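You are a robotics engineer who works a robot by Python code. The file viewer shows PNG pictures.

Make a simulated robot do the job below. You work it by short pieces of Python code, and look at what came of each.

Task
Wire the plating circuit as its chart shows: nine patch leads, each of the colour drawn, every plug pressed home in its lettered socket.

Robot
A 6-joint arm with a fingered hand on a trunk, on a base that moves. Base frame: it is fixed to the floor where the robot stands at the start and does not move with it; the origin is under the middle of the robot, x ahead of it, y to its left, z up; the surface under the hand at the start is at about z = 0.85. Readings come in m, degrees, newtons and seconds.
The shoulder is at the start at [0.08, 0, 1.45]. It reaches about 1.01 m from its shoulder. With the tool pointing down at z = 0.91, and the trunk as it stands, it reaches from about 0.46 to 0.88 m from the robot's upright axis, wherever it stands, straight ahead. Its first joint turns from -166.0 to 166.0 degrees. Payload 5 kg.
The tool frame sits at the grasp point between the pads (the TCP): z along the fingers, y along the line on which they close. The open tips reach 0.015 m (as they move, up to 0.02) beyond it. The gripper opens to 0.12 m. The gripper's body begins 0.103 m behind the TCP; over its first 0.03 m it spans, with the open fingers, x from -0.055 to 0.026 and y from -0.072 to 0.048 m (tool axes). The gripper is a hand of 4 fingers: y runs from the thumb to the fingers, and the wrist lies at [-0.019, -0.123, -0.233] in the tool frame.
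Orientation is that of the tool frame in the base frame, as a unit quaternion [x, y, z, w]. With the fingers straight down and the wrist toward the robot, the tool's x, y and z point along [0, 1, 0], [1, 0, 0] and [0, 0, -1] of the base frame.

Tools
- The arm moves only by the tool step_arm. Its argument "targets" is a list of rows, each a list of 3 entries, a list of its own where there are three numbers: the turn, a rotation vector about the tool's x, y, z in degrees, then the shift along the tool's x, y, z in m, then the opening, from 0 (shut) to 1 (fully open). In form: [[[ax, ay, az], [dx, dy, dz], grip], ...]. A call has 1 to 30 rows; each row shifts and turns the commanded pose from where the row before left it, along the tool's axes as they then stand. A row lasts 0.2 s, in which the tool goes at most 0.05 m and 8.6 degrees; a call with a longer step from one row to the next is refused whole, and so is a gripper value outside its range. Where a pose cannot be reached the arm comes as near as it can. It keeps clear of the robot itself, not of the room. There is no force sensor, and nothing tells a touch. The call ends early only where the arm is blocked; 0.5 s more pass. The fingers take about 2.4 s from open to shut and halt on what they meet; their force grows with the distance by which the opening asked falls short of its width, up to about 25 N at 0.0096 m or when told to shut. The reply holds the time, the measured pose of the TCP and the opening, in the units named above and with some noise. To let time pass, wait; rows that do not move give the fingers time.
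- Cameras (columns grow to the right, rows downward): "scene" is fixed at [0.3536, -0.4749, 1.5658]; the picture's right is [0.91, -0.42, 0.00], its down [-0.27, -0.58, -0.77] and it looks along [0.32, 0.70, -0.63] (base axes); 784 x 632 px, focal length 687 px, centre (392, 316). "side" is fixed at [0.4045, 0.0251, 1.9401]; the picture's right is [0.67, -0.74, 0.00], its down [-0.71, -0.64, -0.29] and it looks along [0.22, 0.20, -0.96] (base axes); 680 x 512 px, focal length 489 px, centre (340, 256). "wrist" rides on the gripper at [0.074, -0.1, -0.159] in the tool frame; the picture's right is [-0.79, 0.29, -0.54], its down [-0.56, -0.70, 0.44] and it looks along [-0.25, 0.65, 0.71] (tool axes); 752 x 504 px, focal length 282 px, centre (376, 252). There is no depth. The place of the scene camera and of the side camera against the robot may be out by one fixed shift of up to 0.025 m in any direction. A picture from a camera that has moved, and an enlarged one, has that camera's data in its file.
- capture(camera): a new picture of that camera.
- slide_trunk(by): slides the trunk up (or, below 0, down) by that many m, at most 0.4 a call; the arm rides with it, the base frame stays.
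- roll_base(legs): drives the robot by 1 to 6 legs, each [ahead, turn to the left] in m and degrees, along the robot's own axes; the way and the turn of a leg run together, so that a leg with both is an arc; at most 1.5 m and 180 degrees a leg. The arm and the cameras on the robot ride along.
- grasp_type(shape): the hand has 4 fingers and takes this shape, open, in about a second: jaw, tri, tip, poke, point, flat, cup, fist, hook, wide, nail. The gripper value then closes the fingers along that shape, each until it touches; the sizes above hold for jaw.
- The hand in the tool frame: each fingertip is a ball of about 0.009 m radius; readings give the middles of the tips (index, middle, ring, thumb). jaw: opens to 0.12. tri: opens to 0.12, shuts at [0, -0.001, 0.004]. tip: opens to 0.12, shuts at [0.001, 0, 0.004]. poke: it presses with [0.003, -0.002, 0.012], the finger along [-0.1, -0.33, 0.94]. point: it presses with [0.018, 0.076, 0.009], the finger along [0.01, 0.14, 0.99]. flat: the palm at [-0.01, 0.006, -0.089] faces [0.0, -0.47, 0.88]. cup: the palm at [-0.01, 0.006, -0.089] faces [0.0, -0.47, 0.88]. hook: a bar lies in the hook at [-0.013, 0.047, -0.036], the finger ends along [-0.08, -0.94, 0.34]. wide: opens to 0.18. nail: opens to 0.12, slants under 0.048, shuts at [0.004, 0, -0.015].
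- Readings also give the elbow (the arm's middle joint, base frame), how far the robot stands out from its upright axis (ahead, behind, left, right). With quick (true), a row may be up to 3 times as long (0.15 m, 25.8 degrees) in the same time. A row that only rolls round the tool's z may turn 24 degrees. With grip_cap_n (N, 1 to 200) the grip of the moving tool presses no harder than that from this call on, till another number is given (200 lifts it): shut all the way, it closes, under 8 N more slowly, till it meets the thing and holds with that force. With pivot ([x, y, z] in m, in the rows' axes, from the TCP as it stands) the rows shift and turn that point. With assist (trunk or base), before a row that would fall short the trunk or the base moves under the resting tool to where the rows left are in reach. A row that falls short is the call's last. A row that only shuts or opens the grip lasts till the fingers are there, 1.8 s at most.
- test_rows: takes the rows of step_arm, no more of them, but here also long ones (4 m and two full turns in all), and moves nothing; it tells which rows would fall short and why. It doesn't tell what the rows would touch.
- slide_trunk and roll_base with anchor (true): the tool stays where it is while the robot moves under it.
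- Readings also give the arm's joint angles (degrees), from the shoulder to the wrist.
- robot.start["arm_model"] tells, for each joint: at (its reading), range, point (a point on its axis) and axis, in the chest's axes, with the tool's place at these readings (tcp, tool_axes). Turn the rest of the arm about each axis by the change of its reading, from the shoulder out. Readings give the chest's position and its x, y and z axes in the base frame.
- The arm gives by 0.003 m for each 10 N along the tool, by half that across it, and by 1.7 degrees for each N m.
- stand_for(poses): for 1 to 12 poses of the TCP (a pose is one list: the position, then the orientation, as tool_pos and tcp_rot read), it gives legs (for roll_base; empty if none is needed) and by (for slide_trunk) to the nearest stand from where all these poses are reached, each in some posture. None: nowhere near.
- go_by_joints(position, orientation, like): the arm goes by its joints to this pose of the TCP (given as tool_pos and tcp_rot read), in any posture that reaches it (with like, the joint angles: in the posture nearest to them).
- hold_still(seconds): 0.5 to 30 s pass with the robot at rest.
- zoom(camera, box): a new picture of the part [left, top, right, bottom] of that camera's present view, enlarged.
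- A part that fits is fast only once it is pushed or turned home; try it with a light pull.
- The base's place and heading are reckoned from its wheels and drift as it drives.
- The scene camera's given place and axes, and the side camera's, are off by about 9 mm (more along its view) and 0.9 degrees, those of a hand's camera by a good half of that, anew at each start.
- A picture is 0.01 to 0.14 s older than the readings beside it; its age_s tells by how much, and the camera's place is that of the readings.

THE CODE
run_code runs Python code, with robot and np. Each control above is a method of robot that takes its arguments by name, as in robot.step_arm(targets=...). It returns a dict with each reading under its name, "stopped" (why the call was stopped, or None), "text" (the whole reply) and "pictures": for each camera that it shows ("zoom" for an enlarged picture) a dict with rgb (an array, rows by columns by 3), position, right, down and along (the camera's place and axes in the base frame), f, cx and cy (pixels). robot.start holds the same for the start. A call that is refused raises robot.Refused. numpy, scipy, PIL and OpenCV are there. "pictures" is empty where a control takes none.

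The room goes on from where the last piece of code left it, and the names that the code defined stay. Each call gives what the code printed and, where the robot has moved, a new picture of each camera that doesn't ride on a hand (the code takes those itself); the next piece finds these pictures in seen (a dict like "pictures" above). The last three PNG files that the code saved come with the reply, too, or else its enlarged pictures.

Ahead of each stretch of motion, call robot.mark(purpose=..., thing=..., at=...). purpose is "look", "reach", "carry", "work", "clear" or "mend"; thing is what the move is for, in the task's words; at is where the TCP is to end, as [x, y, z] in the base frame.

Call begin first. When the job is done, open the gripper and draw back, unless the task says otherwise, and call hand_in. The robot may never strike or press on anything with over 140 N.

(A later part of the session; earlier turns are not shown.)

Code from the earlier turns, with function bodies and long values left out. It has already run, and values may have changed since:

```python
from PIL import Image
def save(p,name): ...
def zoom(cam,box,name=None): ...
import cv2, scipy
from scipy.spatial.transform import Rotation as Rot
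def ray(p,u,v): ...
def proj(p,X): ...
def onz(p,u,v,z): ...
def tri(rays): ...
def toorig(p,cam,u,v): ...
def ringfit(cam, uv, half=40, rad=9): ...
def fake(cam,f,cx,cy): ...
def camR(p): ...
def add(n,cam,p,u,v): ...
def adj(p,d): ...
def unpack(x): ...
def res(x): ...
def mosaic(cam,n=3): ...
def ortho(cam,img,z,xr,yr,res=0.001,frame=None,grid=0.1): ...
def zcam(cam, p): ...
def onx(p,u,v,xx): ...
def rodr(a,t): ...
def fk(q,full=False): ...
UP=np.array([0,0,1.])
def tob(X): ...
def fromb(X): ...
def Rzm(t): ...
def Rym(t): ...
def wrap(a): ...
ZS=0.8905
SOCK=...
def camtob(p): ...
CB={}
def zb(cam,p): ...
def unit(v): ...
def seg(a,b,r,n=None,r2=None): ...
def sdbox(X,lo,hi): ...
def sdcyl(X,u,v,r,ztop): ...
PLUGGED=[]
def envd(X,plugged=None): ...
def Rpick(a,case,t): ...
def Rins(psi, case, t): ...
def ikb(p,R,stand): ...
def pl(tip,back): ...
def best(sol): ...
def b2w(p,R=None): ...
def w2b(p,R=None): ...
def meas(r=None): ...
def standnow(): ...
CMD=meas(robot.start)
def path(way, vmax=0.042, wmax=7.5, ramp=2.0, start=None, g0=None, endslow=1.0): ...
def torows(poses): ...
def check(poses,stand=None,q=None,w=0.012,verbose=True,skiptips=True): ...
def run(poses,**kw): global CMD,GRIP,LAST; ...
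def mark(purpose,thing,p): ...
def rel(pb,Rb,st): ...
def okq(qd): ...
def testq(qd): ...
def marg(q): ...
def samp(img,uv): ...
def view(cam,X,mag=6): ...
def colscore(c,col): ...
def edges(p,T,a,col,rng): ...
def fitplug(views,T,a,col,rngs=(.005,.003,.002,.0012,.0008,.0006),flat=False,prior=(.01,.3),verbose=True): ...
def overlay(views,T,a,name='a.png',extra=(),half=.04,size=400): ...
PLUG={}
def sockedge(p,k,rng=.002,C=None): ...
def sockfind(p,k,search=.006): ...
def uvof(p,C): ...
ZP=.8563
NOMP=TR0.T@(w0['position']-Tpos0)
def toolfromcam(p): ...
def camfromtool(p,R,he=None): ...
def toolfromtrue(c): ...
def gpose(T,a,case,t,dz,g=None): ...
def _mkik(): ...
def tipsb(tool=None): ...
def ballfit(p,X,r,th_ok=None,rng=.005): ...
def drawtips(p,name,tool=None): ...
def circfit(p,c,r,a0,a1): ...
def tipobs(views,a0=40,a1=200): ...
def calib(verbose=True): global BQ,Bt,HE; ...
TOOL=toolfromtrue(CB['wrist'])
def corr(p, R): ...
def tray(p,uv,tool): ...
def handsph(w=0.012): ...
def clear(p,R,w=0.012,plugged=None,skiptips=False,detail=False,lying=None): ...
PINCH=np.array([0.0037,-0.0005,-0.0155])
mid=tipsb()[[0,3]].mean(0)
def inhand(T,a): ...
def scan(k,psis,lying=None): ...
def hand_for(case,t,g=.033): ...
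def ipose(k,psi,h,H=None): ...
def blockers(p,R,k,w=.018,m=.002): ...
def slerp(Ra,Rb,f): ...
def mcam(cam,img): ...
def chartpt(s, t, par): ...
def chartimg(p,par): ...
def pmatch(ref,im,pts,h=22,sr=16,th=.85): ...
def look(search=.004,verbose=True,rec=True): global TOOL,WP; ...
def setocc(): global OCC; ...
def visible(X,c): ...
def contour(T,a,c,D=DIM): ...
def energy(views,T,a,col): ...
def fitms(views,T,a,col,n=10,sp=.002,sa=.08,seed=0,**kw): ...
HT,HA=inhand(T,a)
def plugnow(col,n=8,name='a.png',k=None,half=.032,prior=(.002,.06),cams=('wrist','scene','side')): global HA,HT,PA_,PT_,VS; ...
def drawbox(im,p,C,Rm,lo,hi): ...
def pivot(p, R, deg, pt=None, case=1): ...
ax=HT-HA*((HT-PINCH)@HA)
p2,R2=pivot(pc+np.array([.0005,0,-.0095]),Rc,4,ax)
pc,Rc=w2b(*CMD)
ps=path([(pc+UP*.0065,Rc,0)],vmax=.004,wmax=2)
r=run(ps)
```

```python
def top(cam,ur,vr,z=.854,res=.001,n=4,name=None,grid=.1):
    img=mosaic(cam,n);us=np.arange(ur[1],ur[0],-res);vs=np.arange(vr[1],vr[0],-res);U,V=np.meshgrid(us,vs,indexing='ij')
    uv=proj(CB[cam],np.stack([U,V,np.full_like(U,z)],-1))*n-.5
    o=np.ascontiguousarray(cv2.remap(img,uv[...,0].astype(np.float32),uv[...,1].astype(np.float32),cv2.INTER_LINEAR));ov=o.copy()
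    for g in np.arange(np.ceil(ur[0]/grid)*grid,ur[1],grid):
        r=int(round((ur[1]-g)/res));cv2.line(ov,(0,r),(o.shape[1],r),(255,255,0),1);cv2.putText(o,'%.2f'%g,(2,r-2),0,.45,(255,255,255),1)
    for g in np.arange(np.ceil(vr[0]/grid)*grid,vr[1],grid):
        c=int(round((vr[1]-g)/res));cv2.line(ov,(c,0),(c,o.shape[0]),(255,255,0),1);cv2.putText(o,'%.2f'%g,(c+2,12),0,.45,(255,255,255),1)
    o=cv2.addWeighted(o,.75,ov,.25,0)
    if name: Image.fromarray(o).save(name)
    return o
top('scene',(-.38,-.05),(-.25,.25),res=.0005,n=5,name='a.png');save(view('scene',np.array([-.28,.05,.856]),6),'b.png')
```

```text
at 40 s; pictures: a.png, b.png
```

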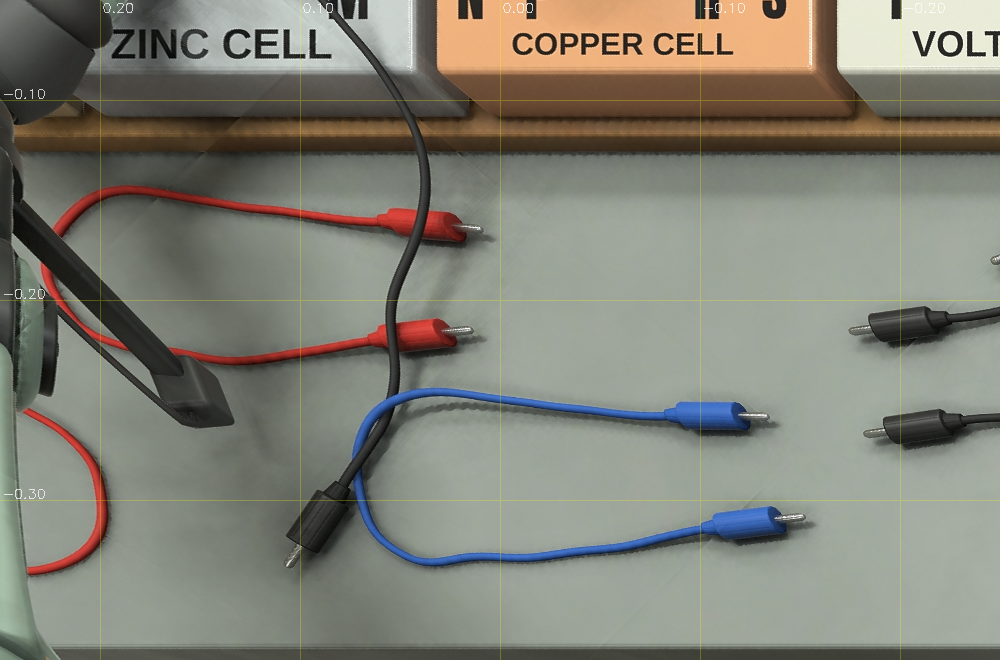

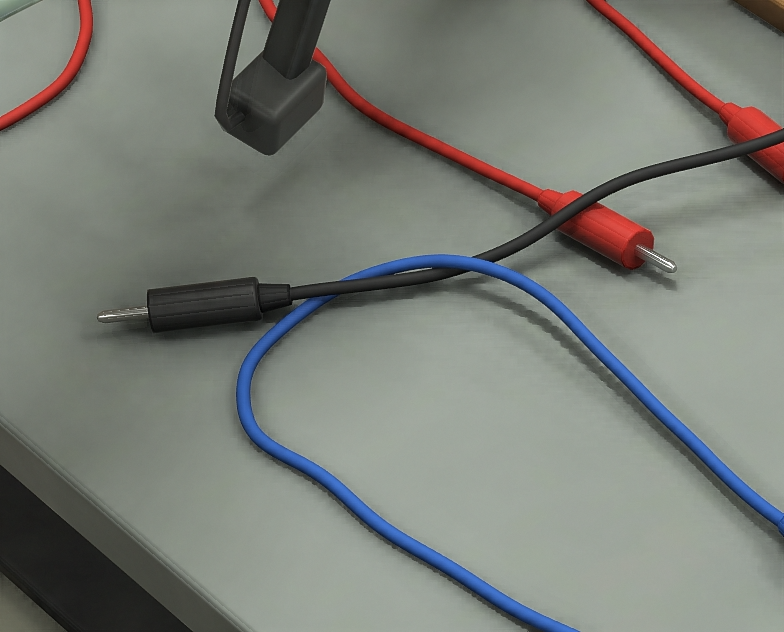

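```python
_hs=handsph
def handsph(w=0.012):
    S,nm=_hs(w);S=S.copy();i=nm.index('cam');S[i]=[.077,-.115,-.171,.0185];S[i+1]=[.075,-.109,-.165,.0175]
    j=[k for k,n in enumerate(nm) if n=='cam'][2:];S[j,3]=.010
    return S,nm
HS={}
PLUGGED.append('L');PLUG.pop('K1a');OCC=None
def refit(k,T=None,a=None,n=4,cams=('scene','side'),name=None):
    if T is None: T,a=PLUG[k]
    vs=[view(c,T-a*.02,4 if c=='wrist' else 6) for c in cams];print(k,end=' ')
    PLUG[k]=fitms(vs,T,a,k[0],n=n,flat=True,prior=(.01,.3))
    if name: overlay(vs,*PLUG[k],name,half=.035,size=300)
for k in('B1a','B1b'): refit(k)
refit('K1b',np.array([-.3335,.106,ZP]),unit([-.85,.52,0]),cams=('scene',))
for t in(45,50,55):
    p,R=gpose(*PLUG['B1a'],-1,t,.004,.034);print(t,best(ikb(p,R,standnow())),clear(p,R,.02,skiptips=True,detail=True,lying={k:v for k,v in PLUG.items() if k!='B1a'}))
G=.034
p,R=gpose(*PLUG['B1a'],-1,52,.002)
cp,cR=w2b(*CMD);hd=unit(np.r_[-cR[:2,2],0])
way=[(cp,cR,.2),(cp+hd*.03+UP*.012,cR,.2),(cp+hd*.09+UP*.065+np.array([0,-.04,0]),slerp(cR,R,.2),.2),(p+UP*.06+np.array([.01,.02,0]),R,.19),(p+UP*.015,R,.19),(p,R,.19)]
ps=[(cp,cR,.2)]+path(way[1:],g0=.2,endslow=3);check(ps)
print(robot.test_rows(targets=torows(ps))['text'])
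```

```text
B1a energy [np.float64(67.8), np.float64(67.5), np.float64(67.4), np.float64(19.4), np.float64(16.1)] tip spread mm [0.11 2.09 0.25]
plug tip [-0.2595 -0.136   0.8564] axis [-0.0108 -0.9999  0.0039] inl [62, 43] sd mm [0.03 0.04 0.06]
B1b energy [np.float64(72.6), np.float64(72.3), np.float64(72.2), np.float64(72.1), np.float64(72.0)] tip spread mm [0.02 0.   0.04]
plug tip [-0.3093 -0.154   0.8564] axis [ 0.1204 -0.9927  0.0041] inl [58, 43] sd mm [0.03 0.04 0.06]
K1b energy [np.float64(29.5), np.float64(29.5), np.float64(29.5), np.float64(29.4), np.float64(4.6)] tip spread mm [0.02 0.02 0.02]
plug tip [-0.3342  0.105   0.8556] axis [-0.8126  0.5825 -0.018 ] inl [53] sd mm [0.21 0.45 0.39]
45 39.82589570327801 [(0.005, 'table', 'index'), (0.013, 'B1b', 'thumb'), (0.0616, 'K1b', 'cam'), (0.0641, 'R2b', 'palm')]
50 38.66907519526448 [(0.0043, 'table', 'index'), (0.0133, 'B1b', 'thumb'), (0.0505, 'K1b', 'cam'), (0.0565, 'R2b', 'palm')]
55 37.490969994893256 [(0.0035, 'table', 'index'), (0.0136, 'B1b', 'thumb'), (0.0411, 'K1b', 'cam'), (0.0492, 'R2b', 'palm')]
rows 18 margin 24 maxdq 27 elbow z 1.06 clear (0.0019, 'table', 'index', 17) q_end [-50.  12.   0.  76. -60. -77.  20.]
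every row is in reach
fingertips at the last pose, as now bent (base frame): [[0.557, 0.25, 0.856], [0.534, 0.278, 0.903], [0.535, 0.271, 0.926], [0.536, 0.242, 0.861]]
at 40 s; pictures: scene, side, 854_zoom.png, 855_zoom.png, 856_zoom.png
```

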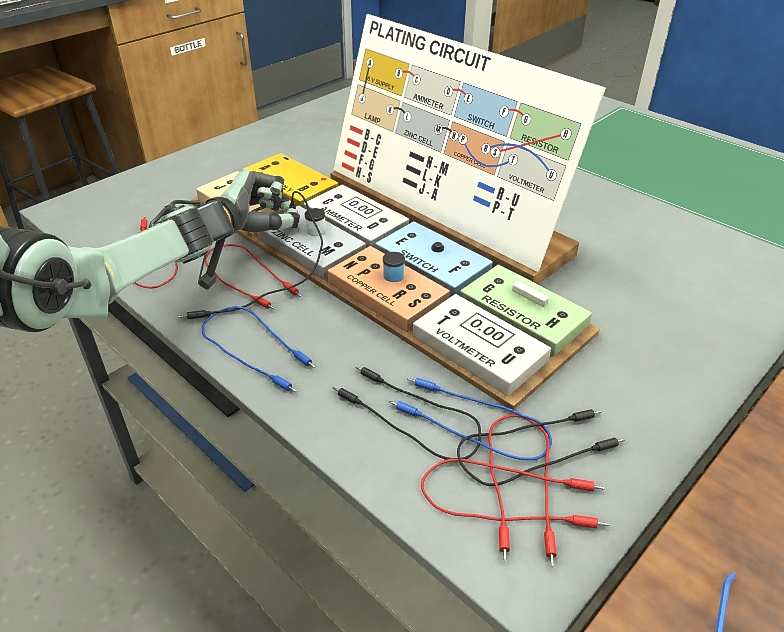

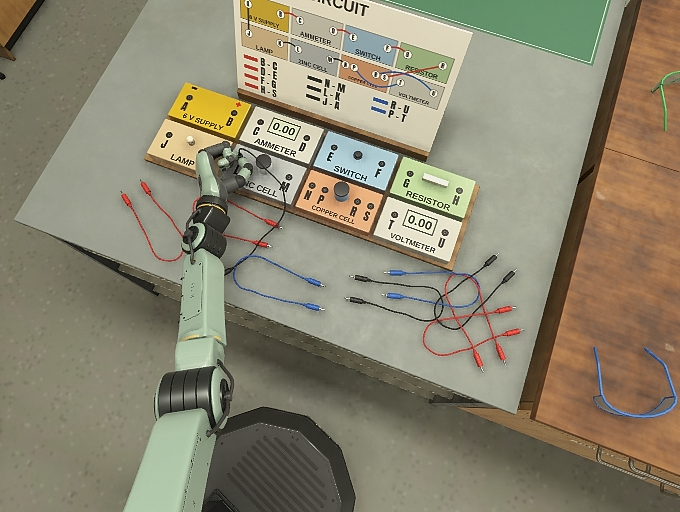

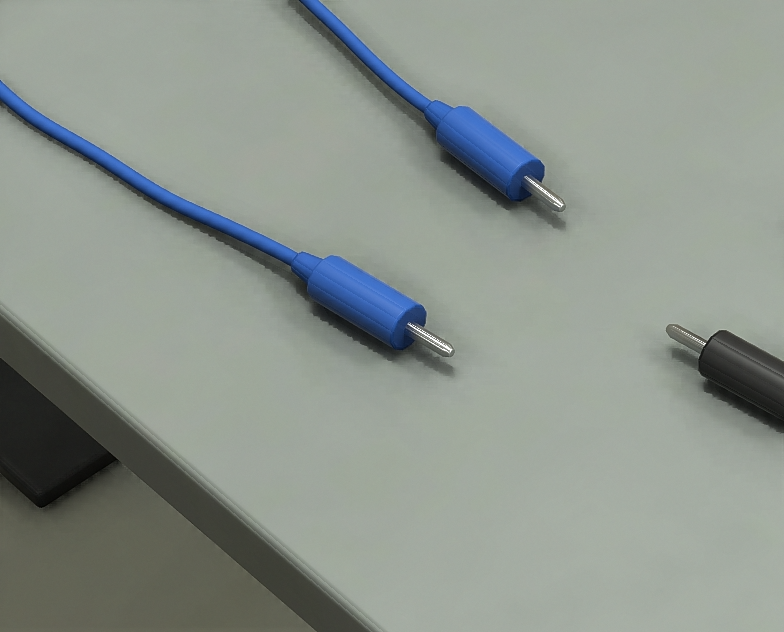

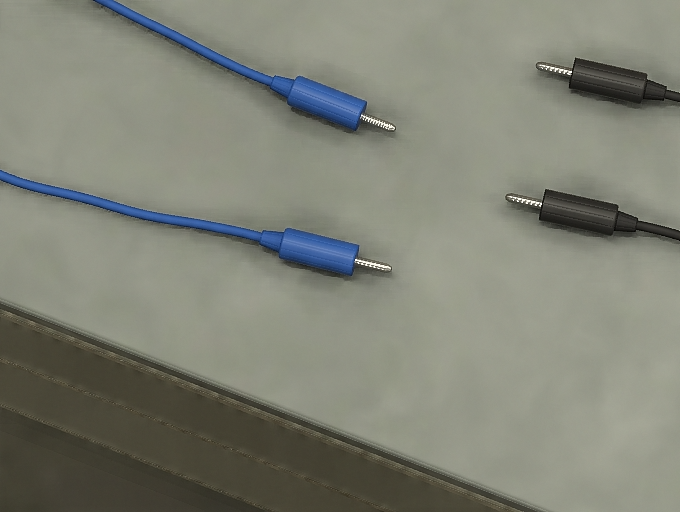

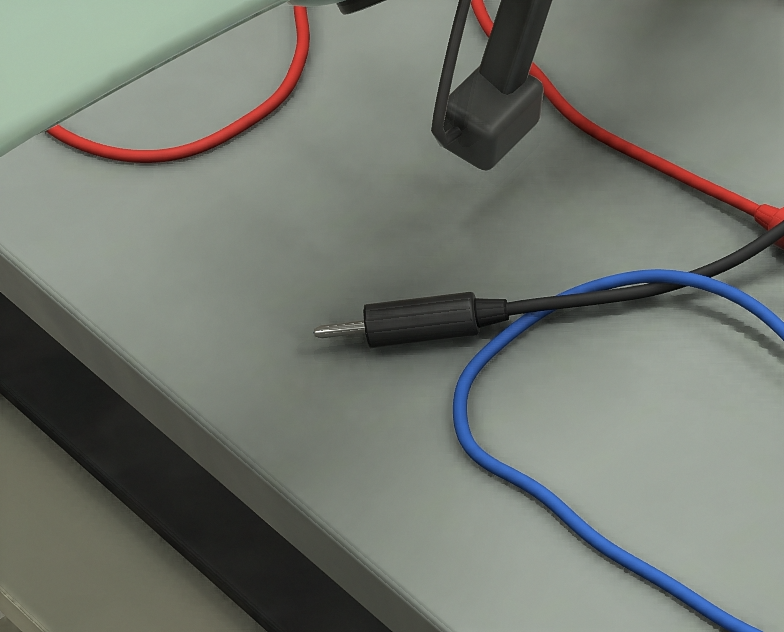

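```python
def blank(): Image.new('RGB',(8,8)).save('z.png')
def seated(k,col,name=None,cams=('scene','side')):
    global OCC
    vs=[view(c,SOCK[k]+UP*.015) for c in cams];T,a=fitms(vs,SOCK[k]-UP*.0138,-UP,col,n=3,sp=.001,sa=.02,prior=(.003,.05),verbose=False)
    print(k,'depth mm %.1f'%((ZS-T[2])*1e3),'off',np.round((T-SOCK[k])[:2]*1e3,1),'lean',np.round(np.degrees(a[:2]),1))
    if name: overlay(vs,T,a,name,half=.03,size=320)
pb=cp+hd*.035+UP*.018
mark('clear','black plug in socket L',pb)
run([(cp,cR,.2)]+path([(cp+hd*.018+UP*.004,cR,.2),(pb,cR,.2)],g0=.2,vmax=.02))
way=[(cp+hd*.09+UP*.065+np.array([0,-.04,0]),slerp(cR,R,.2),.2),(p+UP*.06+np.array([.01,.02,0]),R,.19),(p+UP*.015,R,.19),(p,R,.19)]
ps=path(way,endslow=3);check(ps)
mark('reach','first plug of a blue lead',p)
r=run(ps);print(r['fingertips'])
look();setocc();print(p,TOOL[0],tipsb()[[0,3]])
seated('L','K','b.png')
mid=tipsb()[[0,3]].mean(0)
Image.fromarray(np.hstack([view(c,mid,m)['rgb'][cy-200:cy+200,cx-220:cx+220] for c,m,cx,cy in(('wrist',4,376,252),('scene',6,392,316),('side',6,340,256))])).save('a.png')
```

```text
t 42.4 at [-0.0786  0.1657  0.9238] err mm [-1.7  0.6  0.1] deg [0.05 0.01 0.09] grip 0.0242 chest z 1.4497
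rows 16 margin 32 maxdq 11 elbow z 1.06 clear (0.0019, 'table', 'index', 15) q_end [-50.  12.   0.  76. -60. -77.  20.]
t 46.0 at [-0.2589 -0.1166  0.8532] err mm [-0.1 -0.1  1.5] deg [-0.05 -0.   -0.2 ] grip 0.023 chest z 1.4498
[[0.0044, 0.0206, -0.0148], [-0.0111, -0.0046, -0.0558], [-0.0328, -0.009, -0.0652], [0.0015, -0.0219, -0.0153]]
sockets - chart 49 / 49 res 0.14 cam shift [-0.22 -0.1  -0.69] [0.06 0.01 0.08] sd [0.42 0.58 0.62]
[-0.2588 -0.1165  0.8517] [-0.2584 -0.118   0.8531] [[-0.2377 -0.1039  0.8588]
 [-0.2802 -0.1047  0.8613]]
Traceback (most recent call last):
  File "code51", line 16, in <module>
    seated('L','K','b.png')
    ~~~~~~^^^^^^^^^^^^^^^^^
  File "code51", line 5, in seated
    vs=[view(c,SOCK[k]+UP*.015) for c in cams];T,a=fitms(vs,SOCK[k]-UP*.0138,-UP,col,n=3,sp=.001,sa=.02,prior=(.003,.05),verbose=False)
                                                   ~~~~~^^^^^^^^^^^^^^^^^^^^^^^^^^^^^^^^^^^^^^^^^^^^^^^^^^^^^^^^^^^^^^^^^^^^^^^^^^^^^^^
  File "code42", line 35, in fitms
    out.sort(key=lambda x:-x[0]);T,a=out[0][1]
                                     ~~~^^^
IndexError: list index out of range
at 46 s; pictures: scene, side, 870_zoom.png, 871_zoom.png, 872_zoom.png
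```

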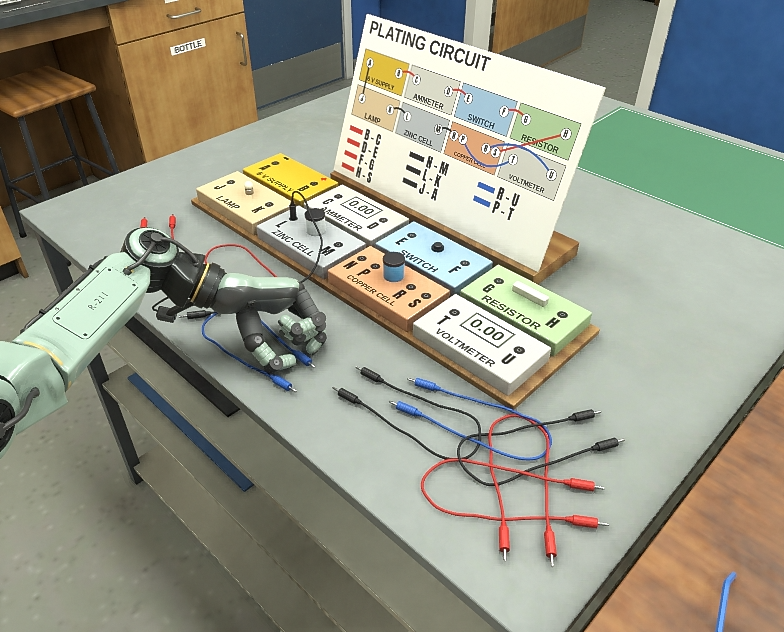

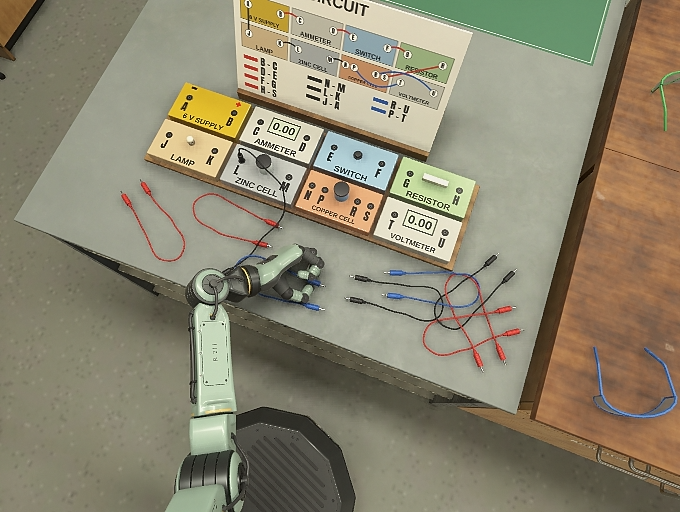

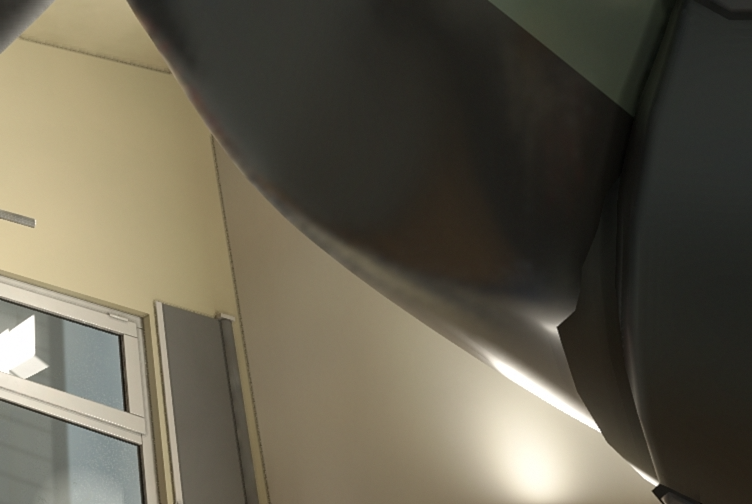

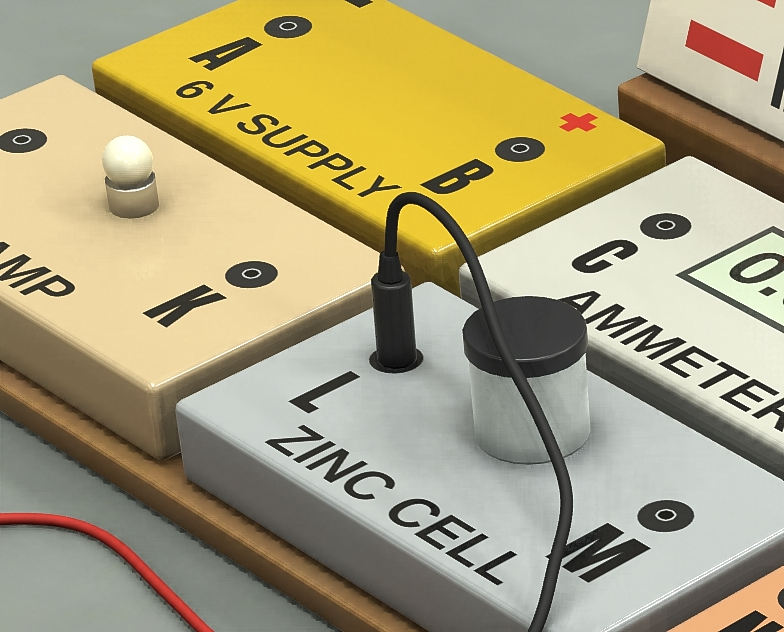

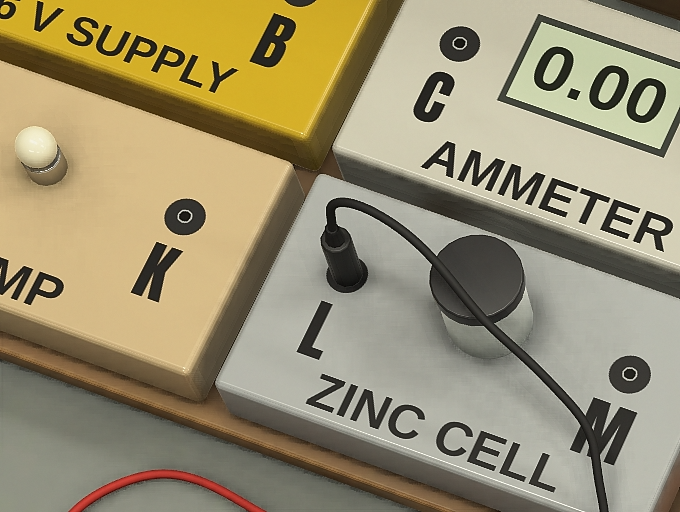

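```python
def seated(k,col,name=None,cams=('scene','side')):
    vs=[view(c,SOCK[k]+UP*.015) for c in cams]
    rs=[fitplug(vs,SOCK[k]-UP*dd,-UP,col,rngs=(.002,.001,.0006),prior=(.003,.05),verbose=False) for dd in(.0138,.011,.008)]
    T,a=max(rs,key=lambda r:energy(vs,*r,col))
    print(k,'depth mm %.1f'%((ZS-T[2])*1e3),'off',np.round((T-SOCK[k])[:2]*1e3,1),'lean',np.round(np.degrees(a[:2]),1),'E %.0f'%energy(vs,T,a,col))
    if name: overlay(vs,T,a,name,half=.03,size=320)
seated('L','K')
def trio(X,name,mags=(4,6,6),h=190,w=210):
    ims=[]
    for c,m in zip(('wrist','scene','side'),mags):
        p=view(c,X,m);uv=proj(p,X);H,W=p['rgb'].shape[:2];u=int(np.clip(uv[0],w,W-w));v=int(np.clip(uv[1],h,H-h));ims.append(p['rgb'][v-h:v+h,u-w:u+w])
    Image.fromarray(np.hstack(ims)).save(name)
pc,Rc=w2b(*CMD);pc=pc-UP*.001+np.array([0,.001,0])
mark('reach','first plug of a blue lead',pc)
r=run([(pc,Rc,.19),(pc,Rc,0)],grip_cap_n=5);print(r['fingertips'])
look();print(TOOL[0],tipsb()[[0,3]]);trio(tipsb()[[0,3]].mean(0),'b.png')
T,a=PLUG['B1a'];HT,HA=inhand(T,a)
mark('carry','first plug of a blue lead',pc+UP*.03)
r=run(path([(pc+UP*.03,Rc,0)],vmax=.008));print(r['fingertips'])
T,a=plugnow('B')
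```

```text
L depth mm 13.6 off [0.3 0.4] lean [-0.2  1.7] E 46
t 46.9 at [-0.2558 -0.1134  0.8554] err mm [3.  2.1 4.7] deg [ 0.07 -0.36 -0.13] grip 0.0139 chest z 1.4497
[[0.0034, 0.0163, -0.0142], [-0.0111, -0.0046, -0.0558], [-0.0328, -0.009, -0.0652], [0.0028, -0.016, -0.0156]]
sockets - chart 50 / 50 res 0.13 cam shift [ 0.45 -0.77 -0.37] [ 0.05 -0.03  0.02] sd [0.42 0.54 0.62]
[-0.2569 -0.1159  0.8539] [[-0.2404 -0.1028  0.8601]
 [-0.2727 -0.1017  0.8612]]
t 48.6 at [-0.2593 -0.1154  0.8816] err mm [-0.5  0.1  0.9] deg [ 0.05  0.13 -0.08] grip 0.0058 chest z 1.4497
[[0.005, 0.0102, -0.0151], [-0.0111, -0.0038, -0.0635], [-0.0327, -0.0065, -0.0729], [0.0041, -0.0142, -0.0165]]
sockets - chart 54 / 54 res 0.18 cam shift [-0.57 -1.06 -0.54] [ 0.01 -0.12  0.06] sd [0.39 0.55 0.63]
energy [np.float64(40.2), np.float64(39.9), np.float64(39.4), np.float64(39.2), np.float64(39.1)] tip spread mm [0.03 0.01 0.04]
plug tip [-0.2611 -0.1358  0.8838] axis [-0.0274 -0.9995  0.0168] inl [8, 40, 34] sd mm [0.04 0.04 0.06]
in hand [-0.0143 -0.0019  0.0135] [-0.6303 -0.0141  0.7763] t=50.9
at 49 s; pictures: scene, side, b.png, a.png
```

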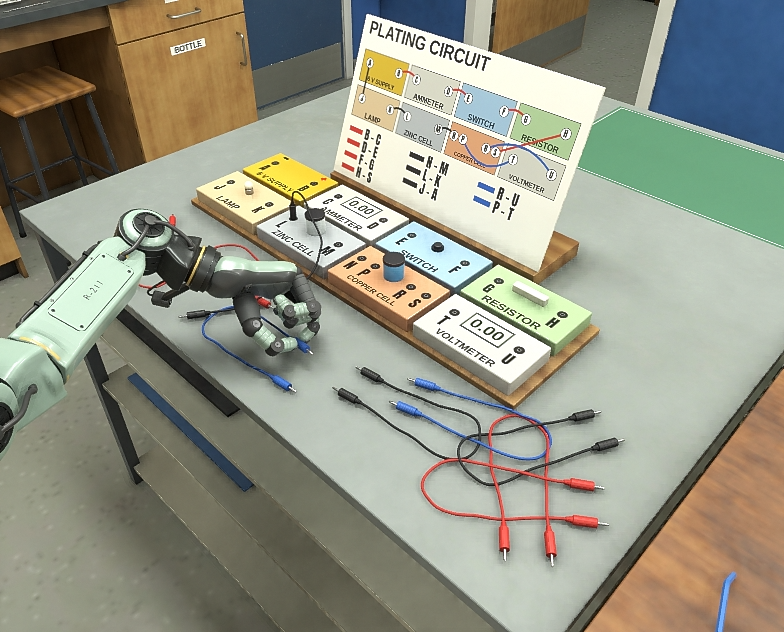

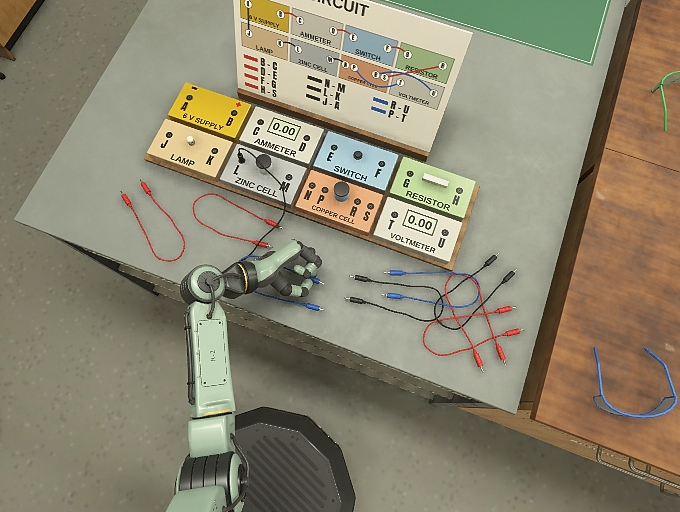

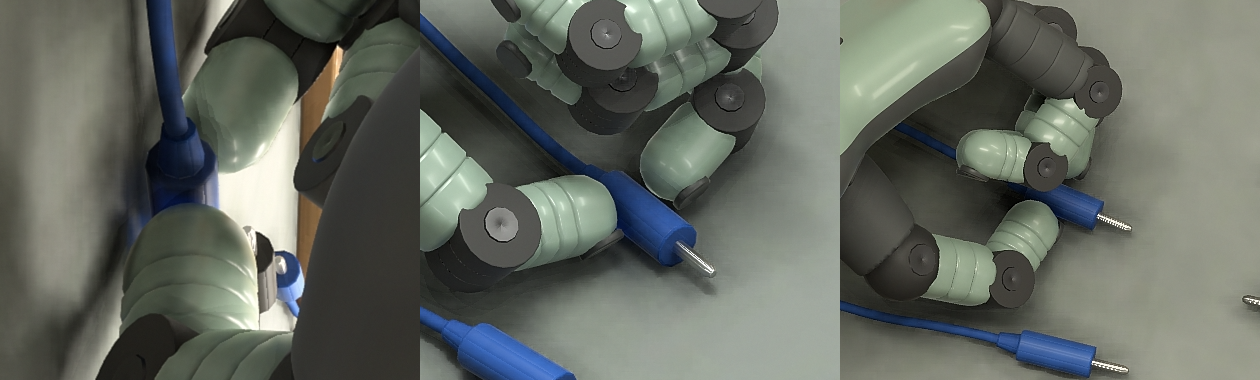

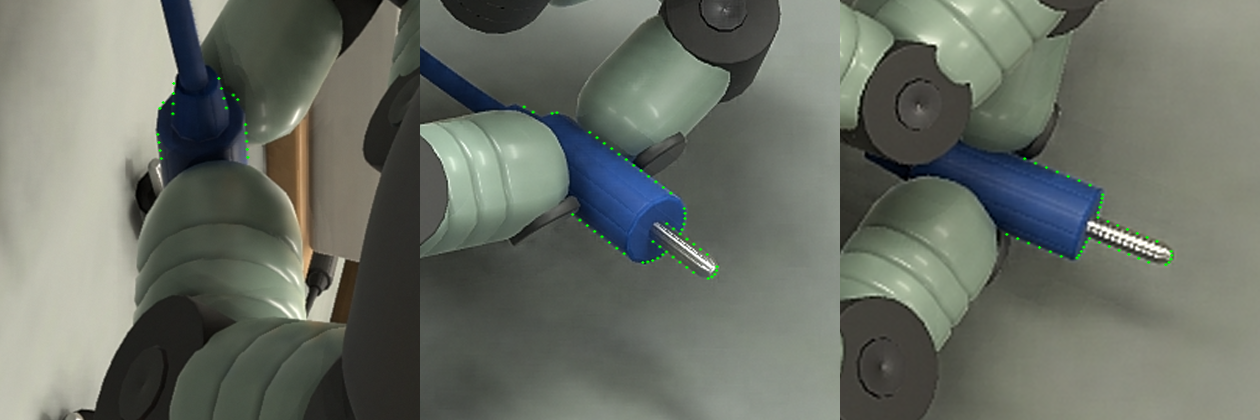

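```python
for psi in(0,-15,-30,-45,-60):
    p,R=ipose('U',psi,-.0138);print(psi,'marg %.0f'%best(ikb(p,R,standnow())),[np.round(np.degrees(q)) for q in ikb(p,R,standnow())][-1:],clear(p,R,.012,detail=True))
PSI=-35;p,R=ipose('U',PSI,.007);cp,cR=w2b(*CMD)
way=[(cp+np.array([.02,-.02,.05]),slerp(cR,R,.1),0),(np.array([-.13,-.27,.965]),slerp(cR,R,.7),0),(p+UP*.018,R,0),(p,R,0)]
ps=path(way,vmax=.032);check(ps)
mark('carry','blue plug to socket U',p)
r=run(ps,grip_cap_n=7);print(r['fingertips'])
T,a=plugnow('B',k='U')
```

```text
0 marg -99 [] [(0.0108, 'mod', 'thumb'), (0.0303, 'board', 'ring'), (0.0446, 'table', 'ring'), (0.0657, 'res', 'index')]
-15 marg -2 [array([   7.,   53.,    0.,   13., -120.,   47.,  145.])] [(0.0108, 'mod', 'thumb'), (0.032, 'board', 'ring'), (0.0446, 'table', 'ring'), (0.0749, 'res', 'index')]
-30 marg 33 [array([   4.,   35.,    0.,   48., -140.,   44.,  179.])] [(0.0108, 'mod', 'thumb'), (0.0319, 'board', 'ring'), (0.0446, 'table', 'ring'), (0.084, 'res', 'index')]
-45 marg 45 [array([   0.,   29.,    0.,   60., -160.,   39., -153.])] [(0.0079, 'mod', 'ring'), (0.0312, 'board', 'ring'), (0.0446, 'table', 'ring'), (0.0934, 'res', 'index')]
-60 marg 50 [array([  -5.,   26.,    0.,   65.,  174.,   38., -120.])] [(0.0067, 'mod', 'ring'), (0.0306, 'board', 'ring'), (0.0446, 'table', 'ring'), (0.0988, 'res', 'index')]
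rows 16 margin 34 maxdq 10 elbow z 1.06 clear (0.0295, 'mod', 'ring', 15) q_end [  3.  32.   0.  58.  32. -46.  11.]
t 52.2 at [-0.0519 -0.3437  0.9177] err mm [0.3 0.1 0.8] deg [-0.06 -0.11  0.1 ] grip 0.0002 chest z 1.4497
[[0.0058, 0.0058, -0.0147], [-0.0115, -0.0034, -0.0649], [-0.033, -0.0076, -0.0717], [0.0021, -0.0089, -0.0171]]
sockets FGHRST chart 29 / 29 res 0.25 cam shift [0.76 0.16 0.24] [-0.    0.02  0.03] sd [0.05 0.09 0.08]
energy [np.float64(-6.2), np.float64(-6.8), np.float64(-7.0), np.float64(-7.0), np.float64(-7.2)] tip spread mm [0.74 0.23 0.27]
plug tip [-0.053  -0.3453  0.895 ] axis [ 0.0741  0.0819 -0.9939] inl [0, 0, 0] sd mm [2. 2. 2.]
in hand [-0.0157 -0.0016  0.016 ] [-0.5435  0.      0.8394] t=57.1 ('rel U mm', array([ 1.95, -0.32,  4.46]), 'lean', array([4.2, 4.7]))
at 52 s; pictures: scene, side, a.png
```

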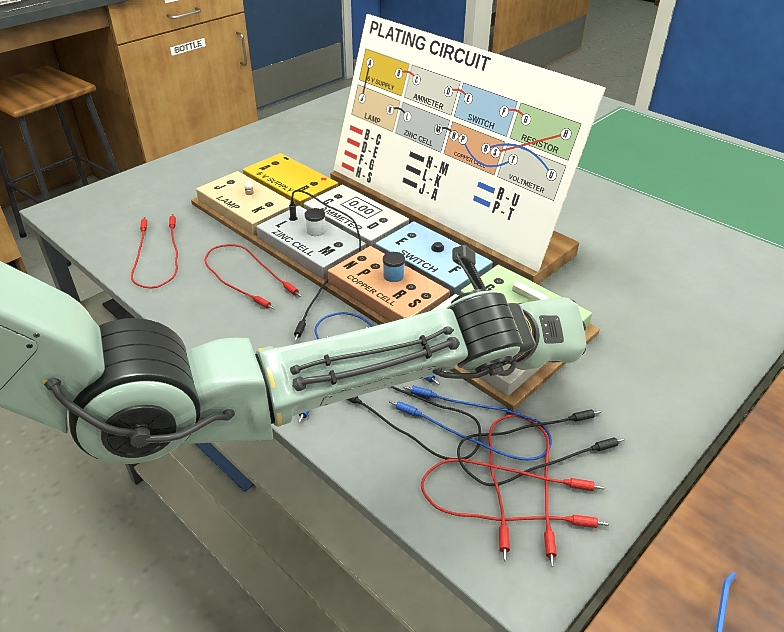

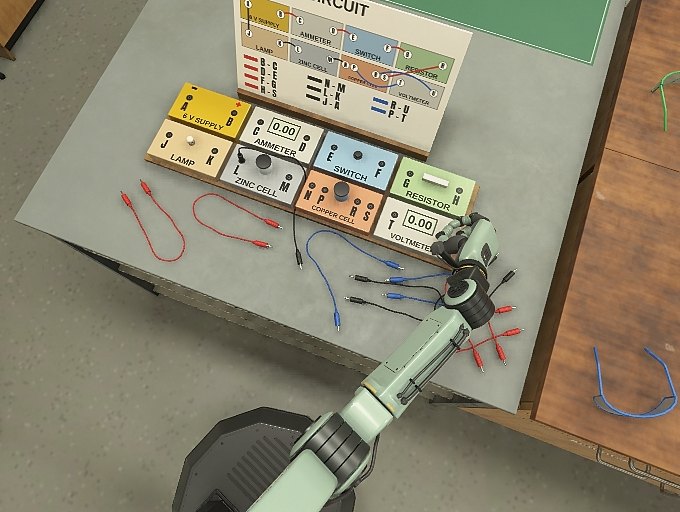

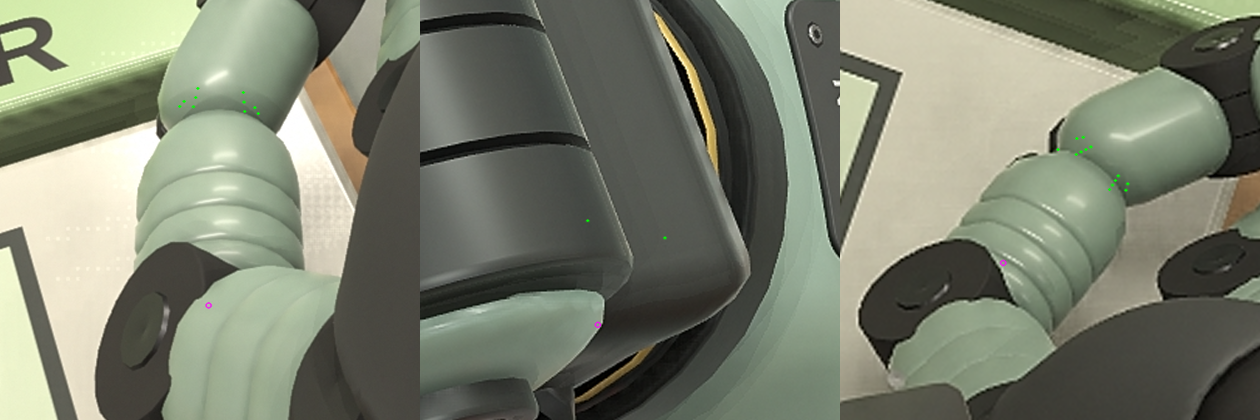

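```python
top('side',(-.42,.06),(-.40,.26),res=.0006,n=5,name='a.png')
```

```text
at 52 s; pictures: a.png
```

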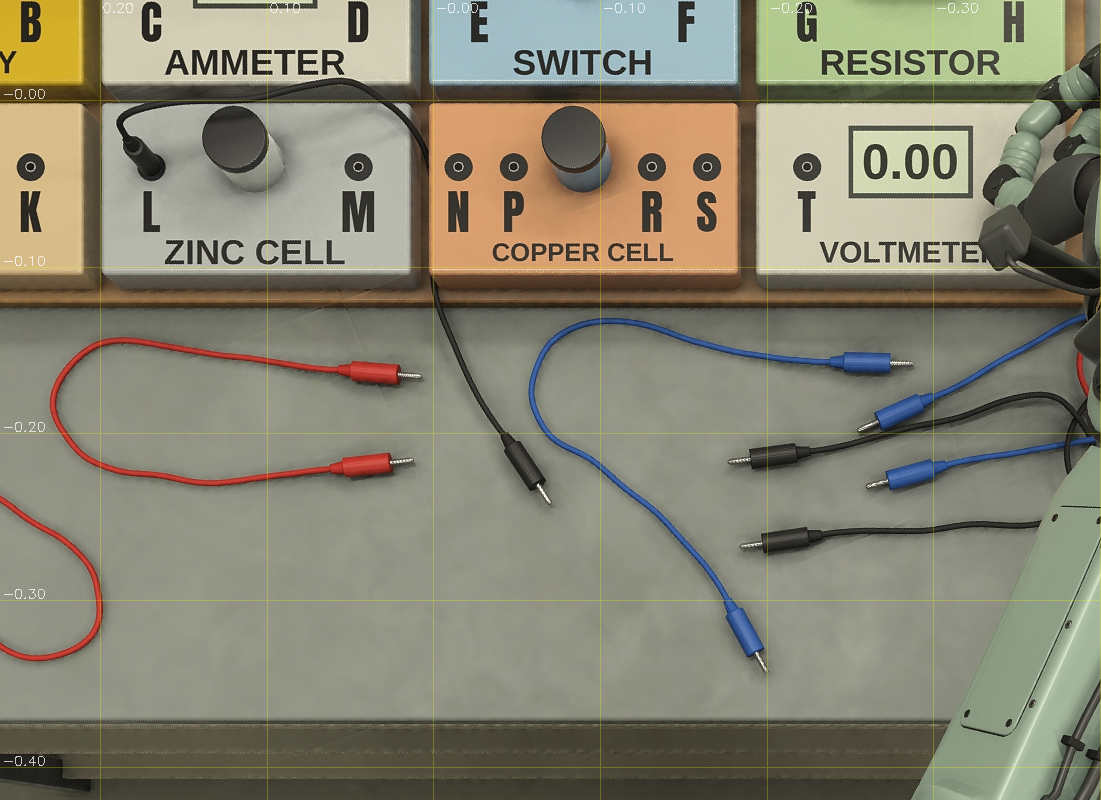

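```python
def px(tip,back,ur,vr,res):
    f=lambda q:np.array([ur[1]-q[1]*res,vr[1]-q[0]*res,ZP]);T=f(tip);return T,unit(T-f(back))
OCC=None;A_=((-.42,.06),(-.40,.26),.0006)
refit('K1b',*px((550,503),(506,435),*A_),cams=('side','scene'))
refit('B1a',*px((913,363),(832,362),*A_),cams=('side',))
refit('B1b',*px((767,671),(728,600),*A_),cams=('side',))
def pickscan(k,ts=(15,20,25,30,36,42),stand=None,cases=(1,-1)):
    for case in cases:
        for t in ts:
            if case>0 and t>30: continue
            p,R=gpose(*PLUG[k],case,t,.004);so=ikb(p,R,stand or standnow());q=max(so,key=marg) if so else None
            print(k,case,t,'marg %.0f'%best(so),None if q is None else np.round(np.degrees(q)),clear(p,R,.02,skiptips=True,detail=True,lying={kk:v for kk,v in PLUG.items() if kk!=k})[:2])
pickscan('K1b');pickscan('B1b');pickscan('B1a',cases=(-1,));blank()
```

```text
K1b energy [np.float64(74.6), np.float64(74.2), np.float64(74.0), np.float64(73.9), np.float64(71.5)] tip spread mm [0.01 0.01 0.05]
plug tip [-0.2429 -0.0704  0.8566] axis [-0.8324 -0.5542 -0.0001] inl [52, 49] sd mm [0.03 0.04 0.07]
B1a energy [np.float64(33.5), np.float64(33.4), np.float64(33.4), np.float64(33.3), np.float64(33.3)] tip spread mm [0.01 0.   0.01]
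plug tip [-0.1584 -0.2874  0.8553] axis [-0.0134 -0.9991 -0.0397] inl [45] sd mm [0.12 0.04 0.4 ]
B1b energy [np.float64(35.4), np.float64(35.2), np.float64(34.8), np.float64(30.3), np.float64(27.8)] tip spread mm [0.35 0.17 0.65]
plug tip [-0.3439 -0.1998  0.8568] axis [-0.8803 -0.4742  0.0181] inl [53] sd mm [0.07 0.04 0.39]
K1b 1 15 marg -99 None [(0.0085, 'table', 'thumb'), (0.021, 'R2b', 'ring')]
K1b 1 20 marg -99 None [(0.0082, 'table', 'thumb'), (0.0193, 'R2b', 'ring')]
K1b 1 25 marg -99 None [(0.0055, 'table', 'ring'), (0.018, 'R2b', 'ring')]
K1b 1 30 marg -99 None [(0.0013, 'table', 'ring'), (0.017, 'R2b', 'ring')]
K1b -1 15 marg 20 [-45.  31.   0.  59. -39. -95.  74.] [(0.0083, 'table', 'index'), (0.0308, 'R2b', 'thumb')]
K1b -1 20 marg 18 [-45.  34.   0.  51. -40. -97.  73.] [(0.0079, 'table', 'index'), (0.0296, 'R2b', 'thumb')]
K1b -1 25 marg 18 [-46.  39.   0.  42. -41. -97.  73.] [(0.0075, 'table', 'index'), (0.0285, 'R2b', 'thumb')]
K1b -1 30 marg 13 [-46.  46.   0.  28. -41. -95.  75.] [(0.0069, 'table', 'index'), (0.0273, 'R2b', 'thumb')]
K1b -1 36 marg -99 None [(0.0062, 'table', 'index'), (0.0253, 'R2b', 'thumb')]
K1b -1 42 marg -99 None [(0.0054, 'table', 'index'), (0.0231, 'R2b', 'thumb')]
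B1b 1 15 marg -0 [ -13.   36.    0.   47.   23. -115. -118.] [(0.0085, 'table', 'thumb'), (0.0129, 'K2b', 'thumb')]
B1b 1 20 marg 1 [ -14.   41.    0.   37.   21. -114. -117.] [(0.0082, 'table', 'thumb'), (0.0116, 'K2b', 'thumb')]
B1b 1 25 marg 5 [ -14.   48.    0.   20.   18. -108. -117.] [(0.0055, 'table', 'ring'), (0.0104, 'K2b', 'thumb')]
B1b 1 30 marg -99 None [(0.0013, 'table', 'ring'), (0.0091, 'K2b', 'thumb')]
B1b -1 15 marg 15 [ -34.   11.    0.   89.  -40. -100.   63.] [(0.0083, 'table', 'index'), (0.0139, 'K2b', 'index')]
B1b -1 20 marg 12 [ -35.   13.    0.   85.  -42. -103.   61.] [(0.0079, 'table', 'index'), (0.0128, 'K2b', 'index')]
B1b -1 25 marg 10 [ -36.   16.    0.   80.  -44. -105.   59.] [(0.0075, 'table', 'index'), (0.0114, 'K2b', 'index')]
B1b -1 30 marg 8 [ -36.   19.    0.   75.  -45. -107.   58.] [(0.0069, 'table', 'index'), (0.01, 'K2b', 'index')]
B1b -1 36 marg 6 [ -37.   22.    0.   68.  -47. -109.   56.] [(0.0062, 'table', 'index'), (0.0083, 'K2b', 'index')]
B1b -1 42 marg 4 [ -37.   25.    0.   61.  -49. -111.   55.] [(0.0054, 'table', 'index'), (0.006, 'K2b', 'index')]
B1a -1 15 marg 57 [-15.  18.   0.  78. -10. -58.  -8.] [(-0.0114, 'mod', 'index'), (-0.0064, 'board', 'index')]
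B1a -1 20 marg 57 [-17.  18.   0.  78. -17. -58.  -6.] [(-0.0114, 'mod', 'index'), (-0.0068, 'board', 'index')]
B1a -1 25 marg 58 [-19.  18.   0.  77. -23. -57.  -4.] [(-0.0115, 'mod', 'index'), (-0.0072, 'board', 'index')]
B1a -1 30 marg 58 [-21.  18.   0.  76. -29. -57.  -1.] [(-0.0115, 'mod', 'index'), (-0.0078, 'board', 'index')]
B1a -1 36 marg 58 [-24.  18.   0.  74. -37. -57.   2.] [(-0.0115, 'mod', 'index'), (-0.0085, 'board', 'index')]
B1a -1 42 marg 56 [-26.  19.   0.  71. -45. -57.   5.] [(-0.0116, 'mod', 'index'), (-0.0093, 'board', 'index')]
at 52 s; pictures: z.png
```

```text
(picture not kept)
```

```python
pg,Rg=gpose(np.array([-0.2595,-0.136,0.8564]),np.array([-0.0108,-0.9999,0]),-1,52,.002);tl=(np.array([-0.2569,-0.1159,0.8539]),Rg);Xm=np.array([-0.25655,-0.10225,0.86065])
def tr_(cam,u,v,cu):
    c=CB[cam];uv=proj(c,Xm)+(np.array([u-cu,v-190]))/6;return tray(c,uv,tl)
print('thumb IP',tri([tr_('scene',501,222,630),tr_('side',1010,277,1050)]))
print('ring DIP',tri([tr_('scene',604,33,630),tr_('side',1044,167,1050)]))
for n,r_,xx in[('idx DIP',tr_('scene',730,97,630),-.0055),('mid DIP',tr_('scene',623,80,630),-.0235),('th MCP',tr_('side',921,259,1050),-.013),('ring PIP',tr_('side',1098,90,1050),-.0455)]:
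    o,d=r_;print(n,o+d*(xx-o[0])/d[0])
# index DIP/PIP seen now
vw=view('wrist',TOOL[0]+TOOL[1]@np.array([0,.02,-.03]),3);vs=view('side',TOOL[0]+TOOL[1]@np.array([0,.01,-.03]),6)
setocc()
for p_,nm_ in((vw,'a.png'),(vs,'b.png')):
    im=p_['rgb'].copy()
    for C,r_ in list(zip(*OCC))[:40]:
        cv2.circle(im,tuple(proj(p_,C).astype(int)),int(r_*p_['f']/((C-p_['position'])@p_['along'])),(255,0,255),1)
    Image.fromarray(im).save(nm_)
```

```text
thumb IP (array([-0.0104, -0.0388, -0.0239]), [5.0352091884230186e-05, 5.0352091884312525e-05])
ring DIP (array([-0.0424, -0.0043, -0.0469]), [2.1286297795336546e-05, 2.1286297795293886e-05])
idx DIP [-0.0055  0.0328 -0.0208]
mid DIP [-0.0235  0.0022 -0.0367]
th MCP [-0.013  -0.0488 -0.0619]
ring PIP [-0.0455  0.0294 -0.0406]
at 52 s; pictures: a.png, b.png
```

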